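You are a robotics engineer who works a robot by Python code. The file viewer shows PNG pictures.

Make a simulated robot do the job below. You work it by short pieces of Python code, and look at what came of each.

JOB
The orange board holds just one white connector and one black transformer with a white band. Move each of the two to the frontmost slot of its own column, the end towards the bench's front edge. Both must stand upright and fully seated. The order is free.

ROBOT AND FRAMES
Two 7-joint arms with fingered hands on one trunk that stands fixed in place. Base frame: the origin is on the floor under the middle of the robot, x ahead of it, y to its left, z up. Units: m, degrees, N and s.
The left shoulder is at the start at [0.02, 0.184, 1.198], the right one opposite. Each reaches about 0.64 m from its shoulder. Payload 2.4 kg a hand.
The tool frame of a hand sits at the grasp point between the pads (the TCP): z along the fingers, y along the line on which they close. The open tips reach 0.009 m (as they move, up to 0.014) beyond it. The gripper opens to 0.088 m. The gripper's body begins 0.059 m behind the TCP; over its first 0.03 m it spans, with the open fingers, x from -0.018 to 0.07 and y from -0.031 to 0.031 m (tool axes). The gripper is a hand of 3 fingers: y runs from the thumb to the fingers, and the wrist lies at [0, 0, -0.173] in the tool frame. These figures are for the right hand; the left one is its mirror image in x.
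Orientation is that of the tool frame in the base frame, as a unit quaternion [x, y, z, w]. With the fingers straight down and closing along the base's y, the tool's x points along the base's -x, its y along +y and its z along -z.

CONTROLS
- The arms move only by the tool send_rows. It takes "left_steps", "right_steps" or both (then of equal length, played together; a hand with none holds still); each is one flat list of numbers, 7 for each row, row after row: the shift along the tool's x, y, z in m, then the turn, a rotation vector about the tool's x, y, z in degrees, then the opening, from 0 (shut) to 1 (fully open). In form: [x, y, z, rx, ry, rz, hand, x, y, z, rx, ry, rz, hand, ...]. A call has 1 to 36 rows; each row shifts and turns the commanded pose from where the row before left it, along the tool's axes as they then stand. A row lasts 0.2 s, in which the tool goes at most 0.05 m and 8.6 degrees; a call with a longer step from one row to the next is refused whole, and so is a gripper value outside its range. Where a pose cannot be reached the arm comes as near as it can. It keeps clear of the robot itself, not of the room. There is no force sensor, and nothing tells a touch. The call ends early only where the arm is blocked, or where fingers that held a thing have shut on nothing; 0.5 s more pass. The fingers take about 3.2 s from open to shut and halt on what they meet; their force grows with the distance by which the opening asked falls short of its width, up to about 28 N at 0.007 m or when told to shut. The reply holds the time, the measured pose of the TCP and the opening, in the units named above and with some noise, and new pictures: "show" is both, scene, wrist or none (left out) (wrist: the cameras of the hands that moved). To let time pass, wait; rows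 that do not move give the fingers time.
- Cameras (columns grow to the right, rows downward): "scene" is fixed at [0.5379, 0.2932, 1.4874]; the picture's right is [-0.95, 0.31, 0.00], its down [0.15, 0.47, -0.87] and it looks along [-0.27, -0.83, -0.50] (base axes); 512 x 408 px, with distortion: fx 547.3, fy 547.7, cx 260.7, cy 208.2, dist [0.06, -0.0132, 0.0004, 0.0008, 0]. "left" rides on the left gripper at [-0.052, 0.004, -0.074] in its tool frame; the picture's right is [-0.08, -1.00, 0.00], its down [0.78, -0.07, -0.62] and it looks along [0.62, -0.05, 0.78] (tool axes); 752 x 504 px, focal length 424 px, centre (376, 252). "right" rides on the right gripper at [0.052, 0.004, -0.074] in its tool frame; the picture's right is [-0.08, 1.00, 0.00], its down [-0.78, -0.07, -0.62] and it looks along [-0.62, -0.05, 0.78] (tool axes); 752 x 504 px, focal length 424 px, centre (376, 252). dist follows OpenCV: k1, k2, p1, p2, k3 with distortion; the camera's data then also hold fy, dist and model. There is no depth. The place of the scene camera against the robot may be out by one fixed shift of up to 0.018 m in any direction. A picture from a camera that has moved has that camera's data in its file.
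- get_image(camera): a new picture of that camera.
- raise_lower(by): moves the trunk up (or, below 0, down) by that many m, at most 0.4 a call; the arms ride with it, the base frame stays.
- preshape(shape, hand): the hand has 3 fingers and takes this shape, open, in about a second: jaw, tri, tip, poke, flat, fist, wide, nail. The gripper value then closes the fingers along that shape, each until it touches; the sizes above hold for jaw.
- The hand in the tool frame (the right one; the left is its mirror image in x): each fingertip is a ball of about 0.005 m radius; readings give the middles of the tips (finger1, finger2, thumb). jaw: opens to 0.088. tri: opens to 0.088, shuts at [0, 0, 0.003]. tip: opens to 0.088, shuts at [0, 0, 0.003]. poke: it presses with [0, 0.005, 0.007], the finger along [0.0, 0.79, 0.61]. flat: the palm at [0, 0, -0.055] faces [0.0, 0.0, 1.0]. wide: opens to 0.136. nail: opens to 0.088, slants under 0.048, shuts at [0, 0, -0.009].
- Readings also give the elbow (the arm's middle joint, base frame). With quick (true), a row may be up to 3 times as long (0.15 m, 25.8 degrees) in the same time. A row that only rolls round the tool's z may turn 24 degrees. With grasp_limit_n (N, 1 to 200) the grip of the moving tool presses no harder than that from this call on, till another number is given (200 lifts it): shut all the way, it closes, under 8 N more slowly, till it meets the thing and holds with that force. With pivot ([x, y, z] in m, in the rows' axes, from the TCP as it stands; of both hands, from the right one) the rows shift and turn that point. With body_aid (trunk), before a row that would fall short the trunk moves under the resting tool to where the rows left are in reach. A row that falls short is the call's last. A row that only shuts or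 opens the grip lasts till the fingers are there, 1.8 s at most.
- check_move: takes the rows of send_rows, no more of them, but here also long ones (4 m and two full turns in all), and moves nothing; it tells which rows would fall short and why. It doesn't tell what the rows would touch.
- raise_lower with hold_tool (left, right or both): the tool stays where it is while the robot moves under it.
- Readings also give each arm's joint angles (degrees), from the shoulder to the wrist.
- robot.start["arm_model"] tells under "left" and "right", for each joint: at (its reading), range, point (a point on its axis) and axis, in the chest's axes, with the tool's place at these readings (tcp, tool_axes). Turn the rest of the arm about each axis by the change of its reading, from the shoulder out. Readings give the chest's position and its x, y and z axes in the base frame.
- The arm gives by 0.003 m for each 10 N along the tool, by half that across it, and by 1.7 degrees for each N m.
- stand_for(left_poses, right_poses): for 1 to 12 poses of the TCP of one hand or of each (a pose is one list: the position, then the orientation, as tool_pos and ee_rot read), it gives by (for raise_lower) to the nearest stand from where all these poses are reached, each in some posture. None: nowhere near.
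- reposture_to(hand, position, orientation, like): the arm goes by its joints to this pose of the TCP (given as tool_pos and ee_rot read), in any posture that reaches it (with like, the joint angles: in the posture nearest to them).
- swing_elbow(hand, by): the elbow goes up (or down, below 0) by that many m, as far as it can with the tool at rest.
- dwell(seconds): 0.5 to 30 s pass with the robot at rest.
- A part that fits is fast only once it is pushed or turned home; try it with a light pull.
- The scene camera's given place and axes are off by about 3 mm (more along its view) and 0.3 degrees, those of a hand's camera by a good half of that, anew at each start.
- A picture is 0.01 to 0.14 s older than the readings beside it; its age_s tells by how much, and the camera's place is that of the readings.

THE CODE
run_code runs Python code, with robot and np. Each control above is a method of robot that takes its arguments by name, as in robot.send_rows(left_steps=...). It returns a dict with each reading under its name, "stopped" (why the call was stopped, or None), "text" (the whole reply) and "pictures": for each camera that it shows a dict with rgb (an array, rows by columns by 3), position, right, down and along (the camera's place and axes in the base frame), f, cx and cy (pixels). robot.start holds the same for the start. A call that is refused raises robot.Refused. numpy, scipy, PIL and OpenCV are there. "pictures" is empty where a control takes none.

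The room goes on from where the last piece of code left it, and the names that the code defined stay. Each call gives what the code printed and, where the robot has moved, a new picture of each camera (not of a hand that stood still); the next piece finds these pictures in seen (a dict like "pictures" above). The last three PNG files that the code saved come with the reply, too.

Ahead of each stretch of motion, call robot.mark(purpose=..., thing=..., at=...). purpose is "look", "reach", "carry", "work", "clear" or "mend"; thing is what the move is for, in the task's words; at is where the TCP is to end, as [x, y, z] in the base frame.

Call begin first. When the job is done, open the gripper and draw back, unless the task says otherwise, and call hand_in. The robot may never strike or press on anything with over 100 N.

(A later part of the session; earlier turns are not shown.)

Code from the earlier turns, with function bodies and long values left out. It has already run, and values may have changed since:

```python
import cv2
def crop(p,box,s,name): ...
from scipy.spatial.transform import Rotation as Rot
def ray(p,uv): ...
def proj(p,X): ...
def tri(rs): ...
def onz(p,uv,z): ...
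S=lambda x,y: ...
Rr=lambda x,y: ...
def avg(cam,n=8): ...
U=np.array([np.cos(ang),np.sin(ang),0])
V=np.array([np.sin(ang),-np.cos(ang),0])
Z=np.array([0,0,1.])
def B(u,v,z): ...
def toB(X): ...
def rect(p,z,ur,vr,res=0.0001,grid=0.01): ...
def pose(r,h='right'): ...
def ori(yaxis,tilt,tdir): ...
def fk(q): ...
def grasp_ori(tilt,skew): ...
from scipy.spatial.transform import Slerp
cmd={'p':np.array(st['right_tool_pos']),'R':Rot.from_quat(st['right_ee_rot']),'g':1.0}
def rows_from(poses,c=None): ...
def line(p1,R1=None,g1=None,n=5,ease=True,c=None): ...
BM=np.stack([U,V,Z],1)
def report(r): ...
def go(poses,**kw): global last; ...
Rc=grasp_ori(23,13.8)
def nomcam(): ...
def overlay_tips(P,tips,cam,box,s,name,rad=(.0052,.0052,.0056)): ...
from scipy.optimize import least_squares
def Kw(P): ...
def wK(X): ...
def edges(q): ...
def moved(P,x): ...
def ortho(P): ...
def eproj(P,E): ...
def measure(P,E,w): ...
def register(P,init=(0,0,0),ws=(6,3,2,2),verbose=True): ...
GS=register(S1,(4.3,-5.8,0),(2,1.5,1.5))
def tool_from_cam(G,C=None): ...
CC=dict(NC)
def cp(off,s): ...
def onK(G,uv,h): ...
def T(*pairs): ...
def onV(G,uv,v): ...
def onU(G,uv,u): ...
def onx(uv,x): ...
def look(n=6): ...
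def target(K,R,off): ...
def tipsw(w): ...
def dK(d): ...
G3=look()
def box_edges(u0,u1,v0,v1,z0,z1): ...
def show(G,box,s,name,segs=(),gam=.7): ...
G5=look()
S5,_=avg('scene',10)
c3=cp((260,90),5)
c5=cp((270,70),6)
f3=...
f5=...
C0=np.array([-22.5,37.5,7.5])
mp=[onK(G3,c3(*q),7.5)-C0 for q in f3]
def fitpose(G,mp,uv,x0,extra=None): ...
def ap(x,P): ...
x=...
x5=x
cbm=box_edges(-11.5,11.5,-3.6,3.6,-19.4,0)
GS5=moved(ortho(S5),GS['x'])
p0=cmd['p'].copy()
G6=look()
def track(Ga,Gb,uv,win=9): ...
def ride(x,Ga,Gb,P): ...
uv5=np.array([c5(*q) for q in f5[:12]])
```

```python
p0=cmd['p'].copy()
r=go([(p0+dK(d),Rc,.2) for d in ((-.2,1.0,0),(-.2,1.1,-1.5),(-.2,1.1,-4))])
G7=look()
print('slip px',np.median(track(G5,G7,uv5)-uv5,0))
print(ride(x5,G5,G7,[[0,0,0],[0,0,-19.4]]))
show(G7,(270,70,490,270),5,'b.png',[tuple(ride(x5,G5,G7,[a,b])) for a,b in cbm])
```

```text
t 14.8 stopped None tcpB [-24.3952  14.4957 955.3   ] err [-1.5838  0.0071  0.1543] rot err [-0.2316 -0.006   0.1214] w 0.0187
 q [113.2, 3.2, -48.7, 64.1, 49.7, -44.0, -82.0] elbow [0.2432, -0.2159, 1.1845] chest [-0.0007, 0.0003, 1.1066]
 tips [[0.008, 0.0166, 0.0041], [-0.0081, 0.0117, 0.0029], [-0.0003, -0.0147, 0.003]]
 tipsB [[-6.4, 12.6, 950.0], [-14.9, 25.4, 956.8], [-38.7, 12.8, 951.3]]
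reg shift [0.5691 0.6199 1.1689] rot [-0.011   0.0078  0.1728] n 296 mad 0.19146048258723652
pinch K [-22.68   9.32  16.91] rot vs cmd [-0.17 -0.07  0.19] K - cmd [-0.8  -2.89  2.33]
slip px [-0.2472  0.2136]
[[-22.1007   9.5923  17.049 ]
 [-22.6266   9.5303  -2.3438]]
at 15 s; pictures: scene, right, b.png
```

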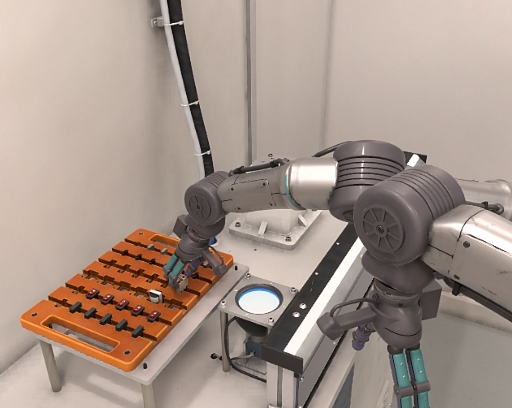

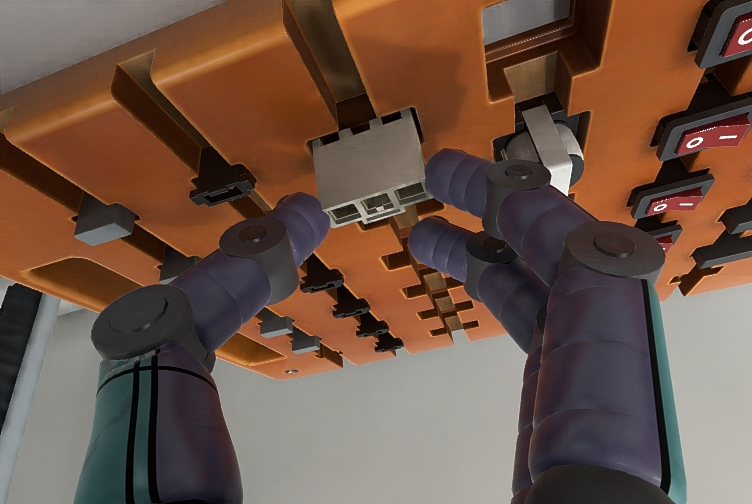

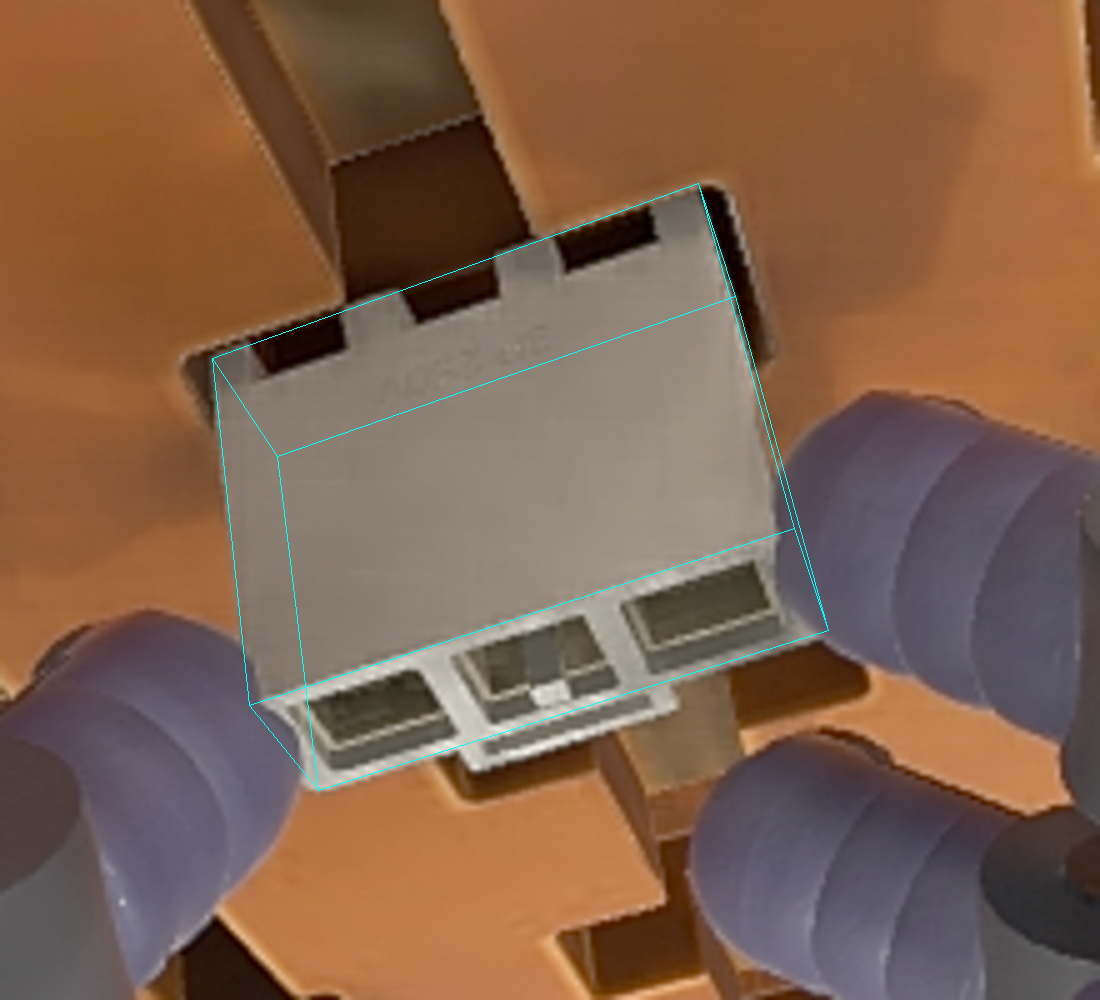

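```python
p0=cmd['p'].copy()
r=go([(p0+dK(d),Rc,.2) for d in ((0,-1.0,-1.2),(0,-1.2,-3.8),(0,-1.2,-6.5),(0,-1.2,-8.8),(0,-1.2,-10.2))])
G8=look()
print('slip px',np.median(track(G5,G8,uv5)-uv5,0))
print(ride(x5,G5,G8,[[0,0,0],[0,0,-19.4]]))
cb1=box_edges(-34,-11,33.9-29.2,41.1-29.2,-11.9,7.5)
show(G8,(270,70,490,270),5,'b.png',cb1)
```

```text
t 16.3 stopped None tcpB [-23.2638  14.0714 945.6   ] err [-0.4525  0.7828  0.6543] rot err [-0.1537 -0.1444  0.0933] w 0.0183
 q [112.2, 3.2, -47.8, 64.5, 50.0, -42.5, -82.2] elbow [0.2461, -0.2161, 1.1807] chest [-0.0009, 0.0003, 1.1066]
 tips [[0.0083, 0.0162, 0.0033], [-0.0081, 0.0117, 0.0029], [-0.0003, -0.0147, 0.003]]
 tipsB [[-5.6, 11.5, 940.9], [-13.8, 25.0, 947.1], [-37.6, 12.3, 941.6]]
reg shift [-0.1031  0.0336  0.0663] rot [0.1164 0.0353 0.1869] n 310 mad 0.16142264897080344
pinch K [-21.96   8.2    7.55] rot vs cmd [-0.2  -0.1   0.19] K - cmd [-0.09 -2.82  3.17]
slip px [-1.3377  0.3161]
[[-21.3858   8.4665   7.6896]
 [-21.9213   8.4144 -11.703 ]]
at 16 s; pictures: scene, right, b.png
```

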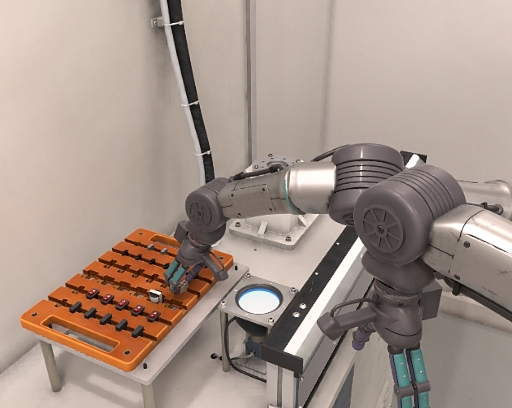

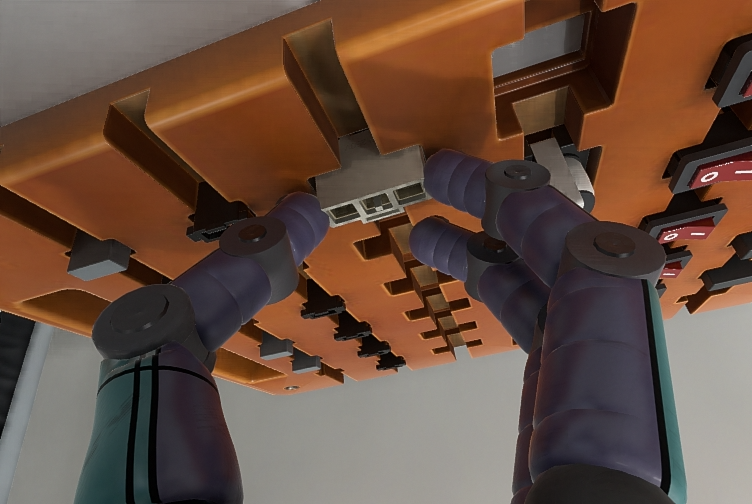

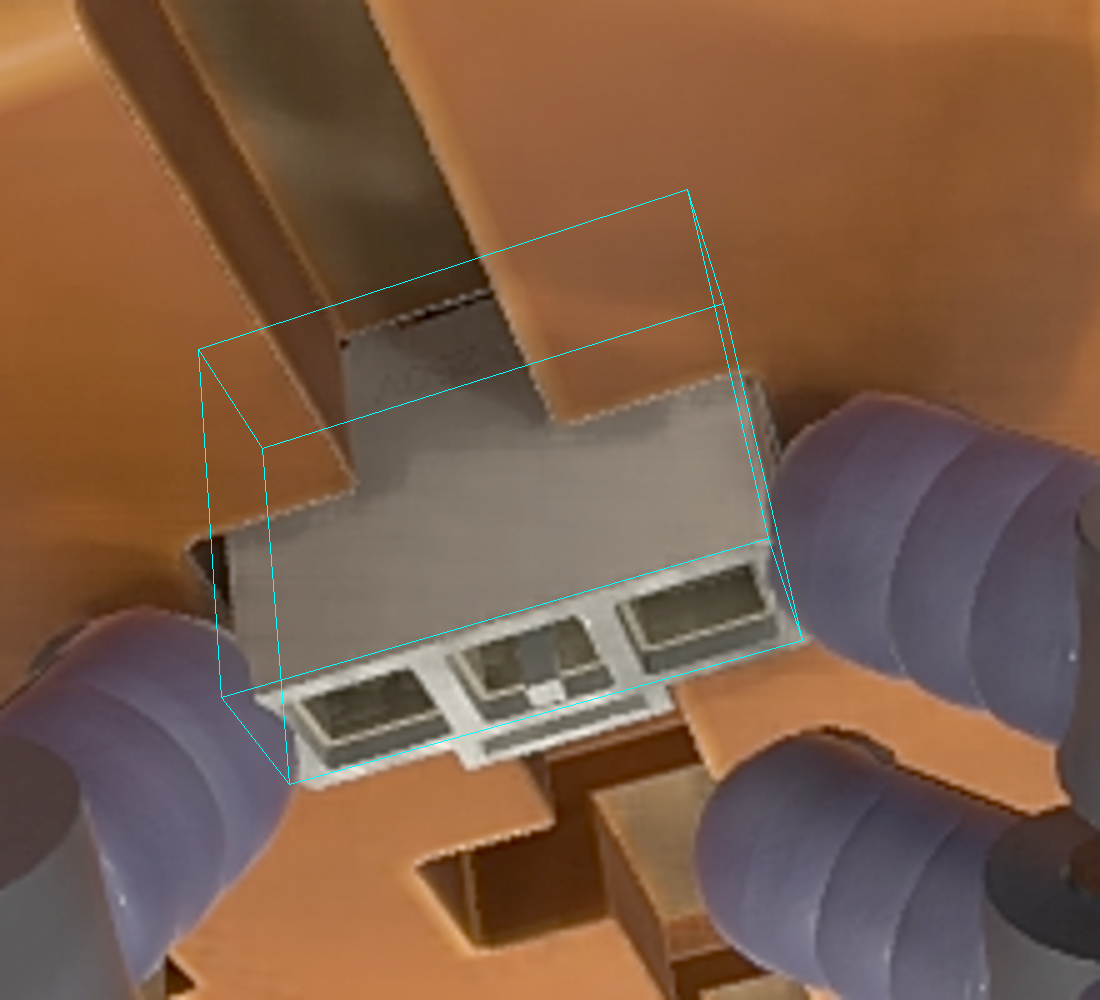

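```python
p1=cmd['p']+dK((-.3,0,-.7))
r=go([(p1,Rc,.2)])
robot.mark(purpose='clear',thing='white connector',at=list(p1+dK((0,0,20))))
r=go([(p1,Rc,.34),(p1,Rc,.34)])
G9=look()
show(G9,(250,70,510,270),5,'b.png',cb1)
def ori2(tv,tu,yaw):
    z=-Z+V*np.tan(np.radians(tv))+U*np.tan(np.radians(tu));z/=np.linalg.norm(z)
    h=U*np.cos(np.radians(yaw))+V*np.sin(np.radians(yaw));y=h-Z*(h@z)/z[2];y/=np.linalg.norm(y)
    return Rot.from_matrix(np.stack([np.cross(y,z),y,z],1))
Rt=ori2(20.5,5,3)
MID=np.array([0,0,.0033])
for w in (.023,.013):
    print(wK(Kw((14.4,31.5,8.3))[0]+Rt.apply(tipsw(w)-MID)))
off=dK((-1.3,-2.8,3.3))
tt=Kw((14.7,31.5,8.3))[0]-Rt.apply(MID)-off
print(np.linalg.norm(tt-Rt.apply([0,0,.173])-[.019,-.184,1.107]))
```

```text
t 17.0 stopped None tcpB [-23.2638  13.5057 945.4   ] err [-0.1525  0.2171  1.1543] rot err [-0.3699 -0.084   0.1056] w 0.0182
 q [112.3, 3.2, -47.6, 64.8, 50.1, -42.2, -82.4] elbow [0.2461, -0.2161, 1.1807] chest [-0.0011, 0.0006, 1.1067]
 tips [[0.0083, 0.0162, 0.0033], [-0.0081, 0.0117, 0.0029], [-0.0003, -0.0147, 0.003]]
 tipsB [[-5.6, 10.9, 940.7], [-13.8, 24.4, 947.0], [-37.6, 11.8, 941.4]]
t 18.7 stopped None tcpB [-22.2032  13.8593 946.1   ] err [0.9082 0.5707 1.8543] rot err [-0.2618 -0.1142  0.0994] w 0.0307
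 q [112.3, 3.1, -47.7, 64.7, 50.0, -42.3, -82.3] elbow [0.2457, -0.2162, 1.1819] chest [-0.0004, 0.002, 1.1073]
 tips [[0.008, 0.0229, 0.0038], [-0.008, 0.0176, 0.0025], [-0.0001, -0.0201, 0.0022]]
 tipsB [[1.9, 13.2, 941.6], [-7.0, 25.8, 948.5], [-41.8, 10.4, 942.3]]
reg shift [-0.4638 -0.2886  0.4582] rot [0.0371 0.0123 0.2116] n 339 mad 0.17415722720492696
pinch K [-21.13   7.56   7.16] rot vs cmd [-0.29 -0.13  0.26] K - cmd [ 1.05 -3.47  3.49]
[[31.6681 24.8838  7.3371]
 [30.297  39.8544 12.8144]
 [-2.5798 30.6101  6.4818]]
[[26.7033 24.6236  6.8054]
 [25.3322 39.5942 12.2827]
 [ 2.3851 30.8703  7.0134]]
0.452340913879197
at 19 s; pictures: scene, right, b.png
```

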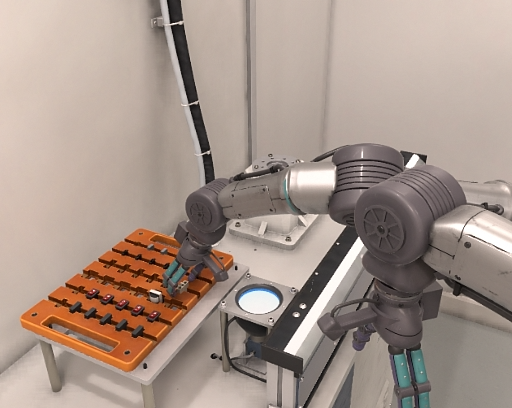

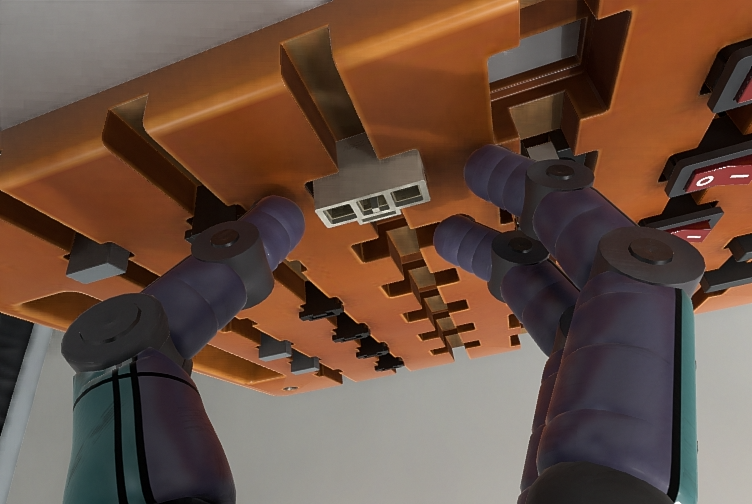

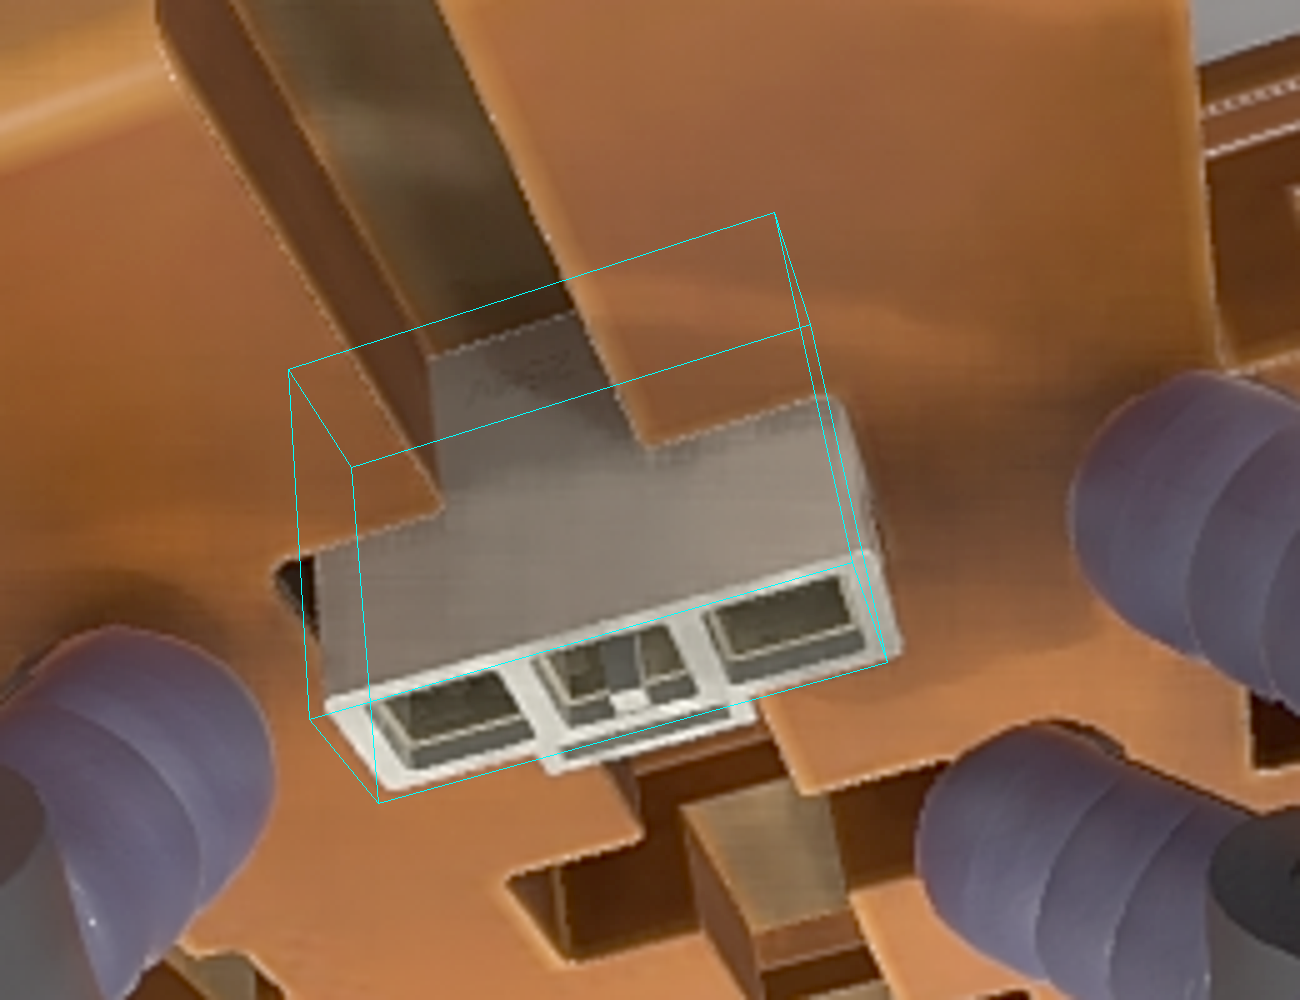

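```python
Rt=ori2(21,5,3)
p0=cmd['p'].copy()
off=dK((-1.3,-2.6,3.2))
th=Kw((14.7,31.3,20))[0]-Rt.apply(MID)-off
sl=Slerp([0,1],Rot.concatenate([Rc,Rt]))
d=(th-p0)@BM*1000;print(d)
path=[(p0+dK((0,0,4)),Rc,.34),(p0+dK((0,0,11)),Rc,.34)]
for s,h in ((.06,17),(.22,20),(.45,21),(.7,20),(.9,17),(1,d[2]+2),(1,d[2])):
    path.append((p0+dK((d[0]*s,d[1]*s,h)),sl(s),.34+(.26-.34)*s))
c=robot.check_move(right_steps=rows_from(path+[(th+dK((0,0,-13)),Rt,.26)]))['text'];print(c)
if c.startswith('every'):
    robot.mark(purpose='reach',thing='black transformer with a white band',at=list(th+dK((0,0,-12))))
    r=go(path)
    PIN=MID
    G10=look()
    overlay_tips(G10,r['right_fingertips'],CC,(190,20,600,320),3,'a.png')
    tb=box_edges(13.5,19.4,21.2,41.2,-6,12)
    show(G10,(250,20,510,270),5,'b.png',tb)
```

```text
[38.8427 19.4327 11.6249]
every row is in reach
right fingertips at the last pose, as now bent (base frame): [[0.5, -0.377, 0.94], [0.505, -0.392, 0.946], [0.472, -0.411, 0.94]]
t 20.9 stopped None tcpB [ 16.122   32.2441 956.3   ] err [ 0.3907 -0.4772  0.4294] rot err [-0.0971 -0.1782  0.2313] w 0.0213
 q [105.6, 9.8, -46.6, 39.9, 45.7, -54.6, -79.4] elbow [0.2461, -0.2453, 1.1519] chest [0.0018, 0.001, 1.1076]
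 tips [[0.008, 0.0173, 0.0032], [-0.0077, 0.017, 0.0046], [0.0004, -0.018, 0.0023]]
 tipsB [[34.2, 26.8, 952.3], [32.7, 41.9, 956.5], [-1.5, 31.8, 952.2]]
reg shift [1.2943 0.0681 1.5405] rot [ 0.1038 -0.0236  0.1033] n 396 mad 0.17296523785362178
pinch K [17.73 30.7  18.4 ] rot vs cmd [ 0.03 -0.24  0.18] K - cmd [ 1.73 -3.19  1.6 ]
at 21 s; pictures: scene, right, a.png, b.png
```

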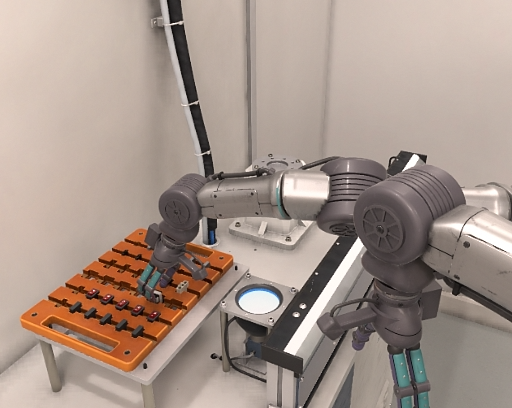

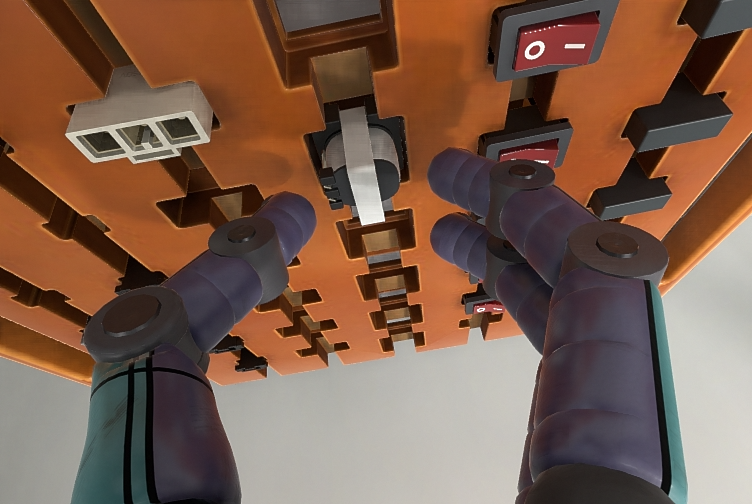

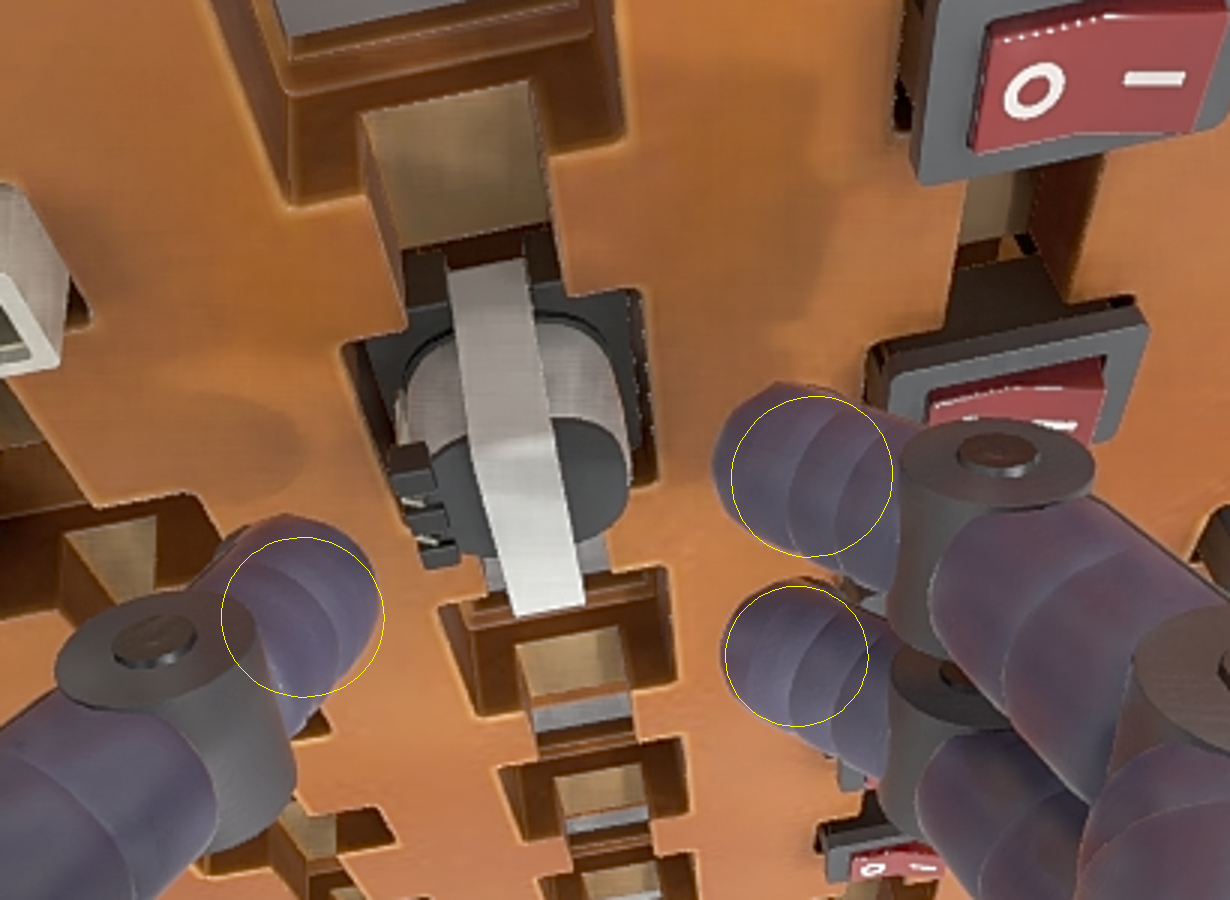

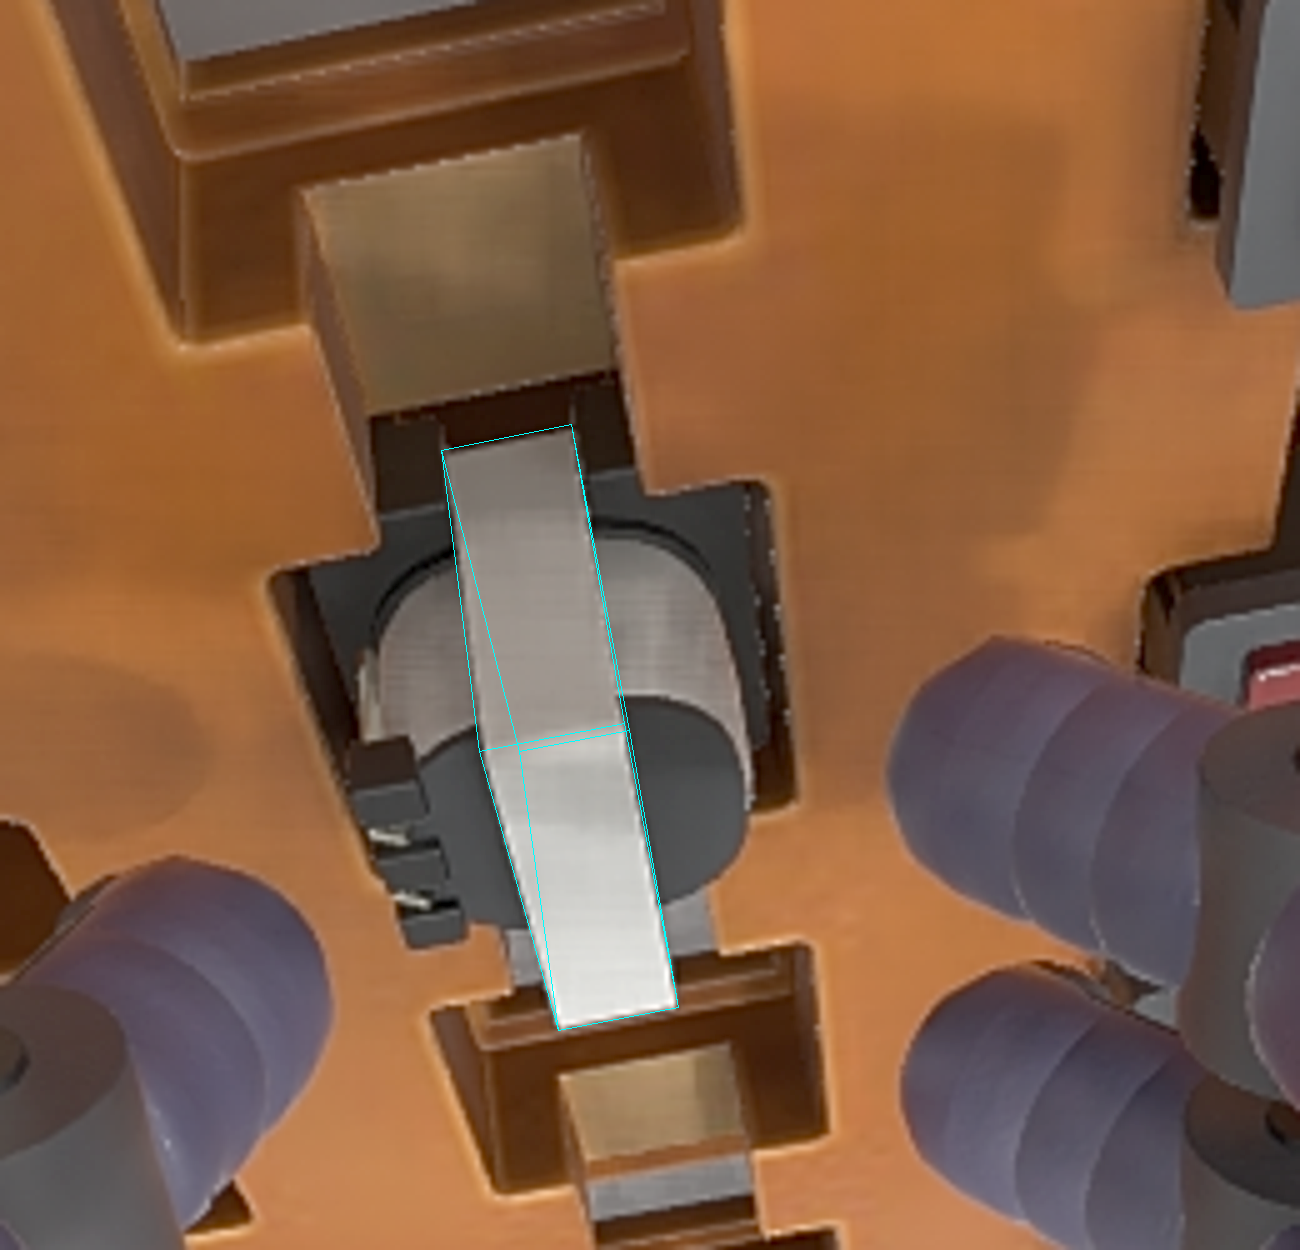

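```python
p0=cmd['p'].copy()
r=go([(p0+dK(d),Rt,.26) for d in ((-1.2,.3,-2),(-2,.6,-5.5),(-2,.7,-8.8),(-2,.7,-10.6))])
G11=look()
print(wK(G11['p']+G11['R'].apply(r['right_fingertips'])))
show(G11,(250,50,510,290),5,'b.png',tb)
```

```text
t 22.2 stopped None tcpB [ 10.8894  34.5068 946.8   ] err [-2.8419  1.0855  1.5294] rot err [-0.0309 -0.3232  0.2073] w 0.0231
 q [104.8, 10.2, -45.9, 40.7, 45.9, -53.0, -80.2] elbow [0.2483, -0.2449, 1.1489] chest [0.0017, 0.001, 1.1076]
 tips [[0.008, 0.0173, 0.0032], [-0.0077, 0.017, 0.0046], [-0.0003, -0.0168, 0.0022]]
 tipsB [[29.0, 29.0, 942.8], [27.5, 44.2, 946.9], [-5.7, 34.8, 943.2]]
reg shift [ 2.1608 -1.4707  1.3135] rot [0.0617 0.03   0.0527] n 400 mad 0.18396729540167092
pinch K [13.73 31.63  9.46] rot vs cmd [-0.04 -0.27  0.16] K - cmd [-0.25 -2.97  3.26]
[[31.5736 24.9845  8.5085]
 [30.0933 40.1123 12.6916]
 [-3.0672 30.6923  8.8703]]
at 22 s; pictures: scene, right, b.png
```

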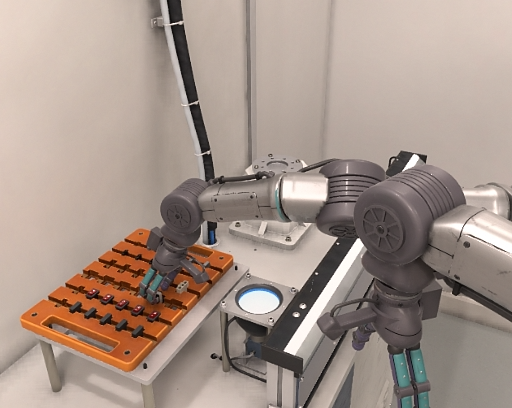

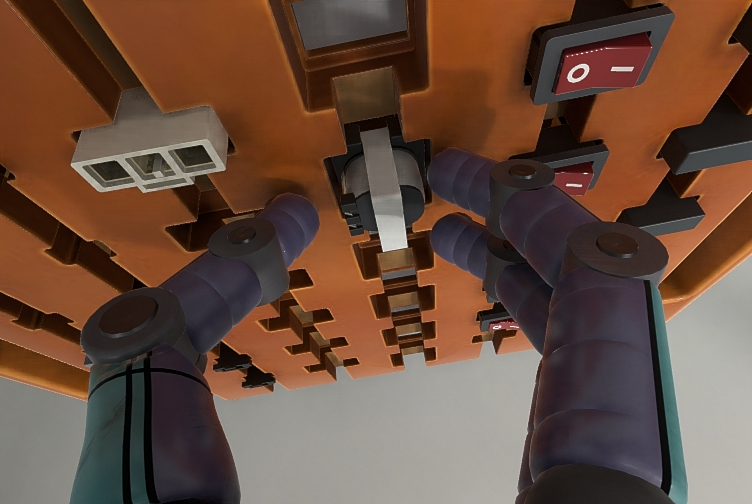

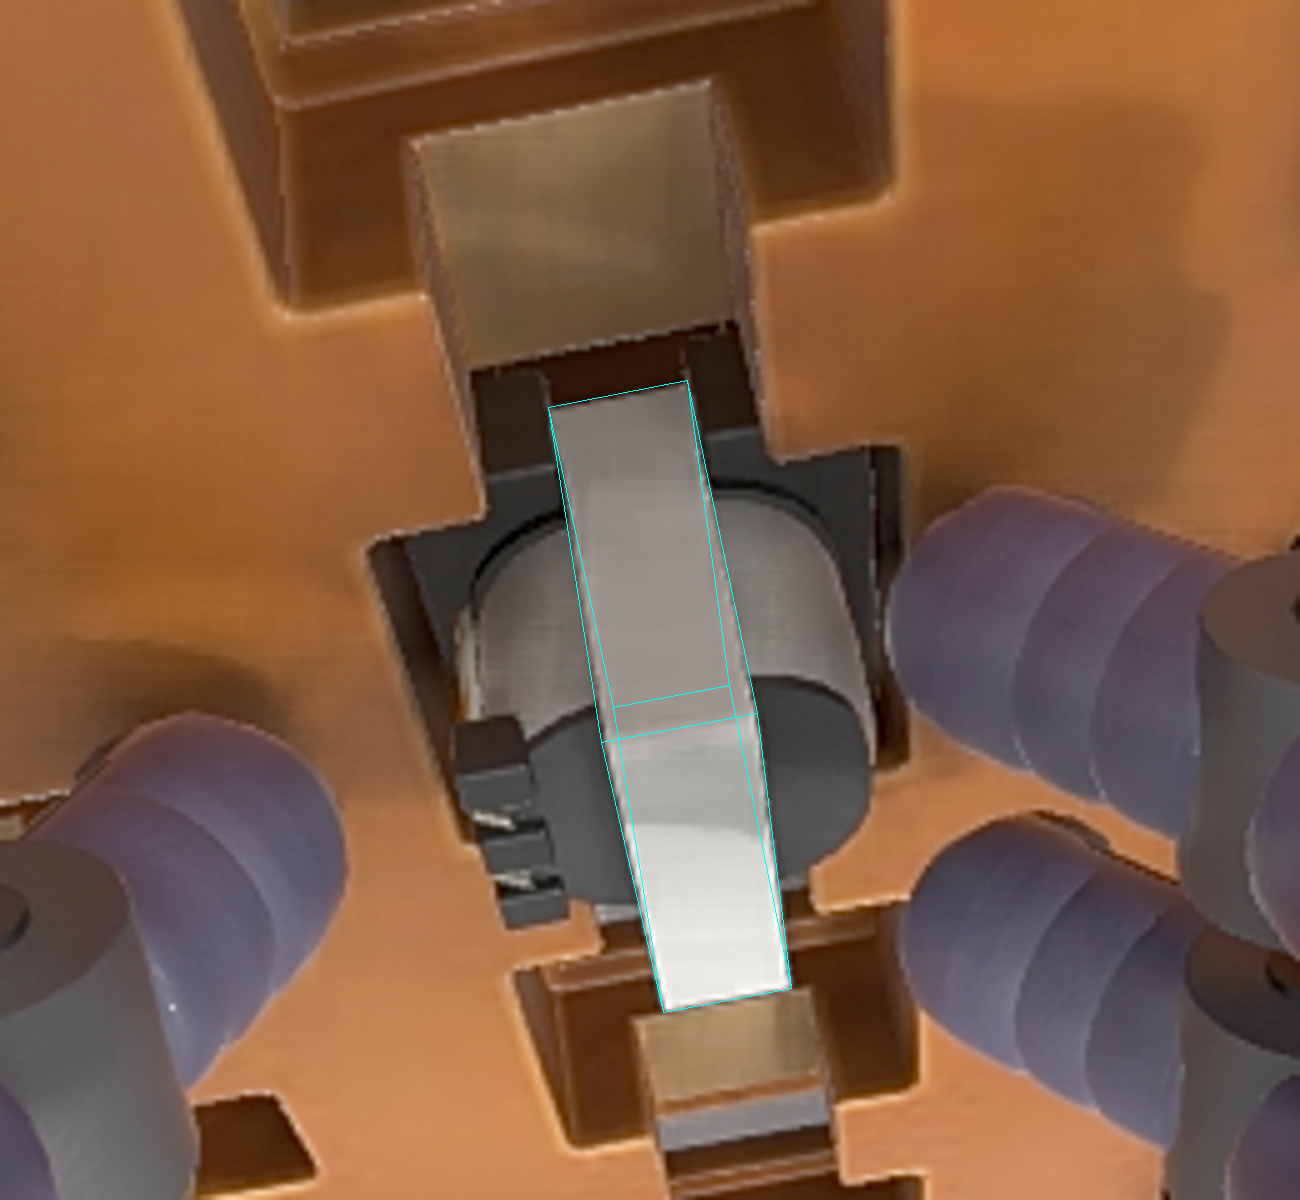

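```python
p1=cmd['p']+dK((1.0,0,-1.6))
gt=.10
r=go([(p1,Rt,.26),(p1,Rt,gt),(p1,Rt,gt)],grasp_limit_n=10)
G12=look()
print(wK(G12['p']+G12['R'].apply(r['right_fingertips'])))
show(G12,(250,50,510,290),5,'b.png',tb)
```

```text
t 23.7 stopped None tcpB [ 14.2836  35.0725 945.8   ] err [-0.4478  1.6512  2.1294] rot err [-0.2289 -0.2273  0.1104] w 0.0117
 q [104.4, 10.4, -45.9, 39.8, 45.9, -53.1, -79.9] elbow [0.2515, -0.2456, 1.1457] chest [0.0014, 0.0013, 1.1076]
 tips [[0.008, 0.0092, 0.0034], [-0.0078, 0.008, 0.0028], [-0.0005, -0.0116, 0.0017]]
 tipsB [[24.4, 29.3, 940.8], [21.8, 43.7, 946.8], [2.9, 35.6, 943.2]]
reg shift [ 0.5392 -0.0444  1.0581] rot [0.0972 0.0489 0.0912] n 362 mad 0.19528673361485077
pinch K [15.34 32.04  8.65] rot vs cmd [-0.15 -0.11  0.25] K - cmd [ 0.34 -2.57  4.05]
[[25.1439 25.0535  6.6967]
 [22.6113 39.5069 12.7072]
 [ 3.6494 31.38    9.0933]]
at 24 s; pictures: scene, right, b.png
```

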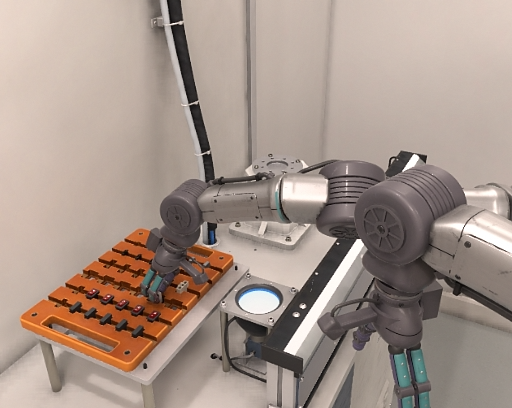

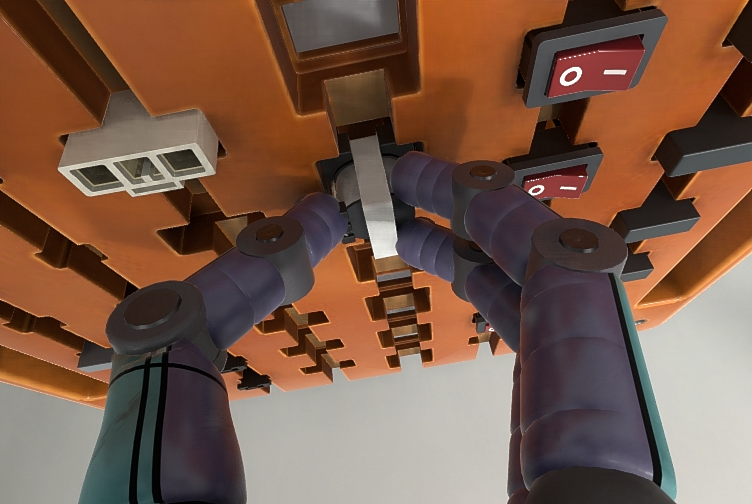

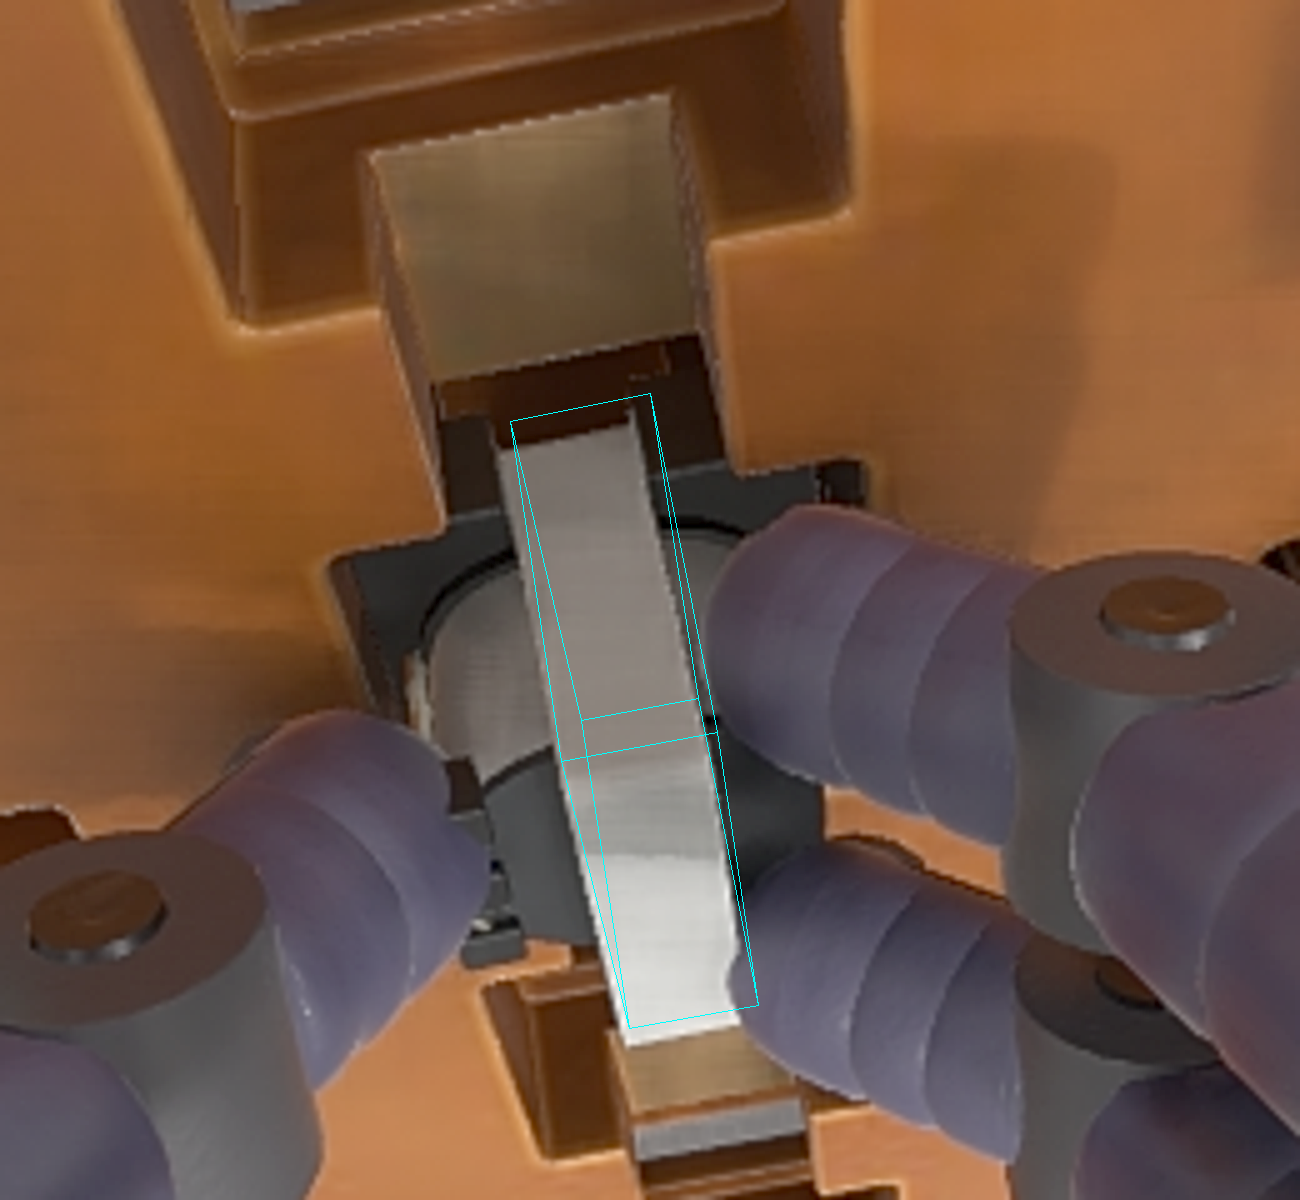

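```python
p0=cmd['p'].copy();pick_t=p0.copy()
robot.mark(purpose='carry',thing='black transformer with a white band',at=list(p0+dK((0,-33.2,0))))
r=go([(p0+dK(d),Rt,gt) for d in ((0,-.4,1.5),(0,-.6,4.5),(0,-.6,8),(0,-.6,12),(0,-.6,16.5),(0,-.6,21),(0,-.6,24))])
G13=look()
show(G13,(270,70,490,280),6,'b.png')
S13,_=avg('scene',10);crop(S13,(120,255,200,315),14,'a.png');GS13=moved(ortho(S13),GS['x'])
show(G11,(270,70,490,280),6,'c.png')
```

```text
t 25.6 stopped None tcpB [ 14.0007  33.5169 967.7   ] err [-0.7306  0.6956  0.0294] rot err [ 0.0214 -0.2005  0.126 ] w 0.0111
 q [107.4, 10.2, -46.6, 39.8, 44.5, -56.0, -79.3] elbow [0.2483, -0.2441, 1.1578] chest [0.0018, 0.001, 1.1076]
 tips [[0.0081, 0.0095, 0.0033], [-0.0078, 0.008, 0.0028], [-0.0005, -0.0116, 0.0017]]
 tipsB [[24.4, 27.6, 962.8], [21.5, 42.2, 968.7], [2.6, 34.0, 965.1]]
reg shift [-0.0502 -0.1348  0.0214] rot [0.0384 0.1239 0.1275] n 331 mad 0.16550242679205554
pinch K [14.86 31.17 31.32] rot vs cmd [-0.01 -0.16  0.21] K - cmd [-0.13 -2.83  2.72]
at 26 s; pictures: scene, right, b.png, a.png, c.png
```

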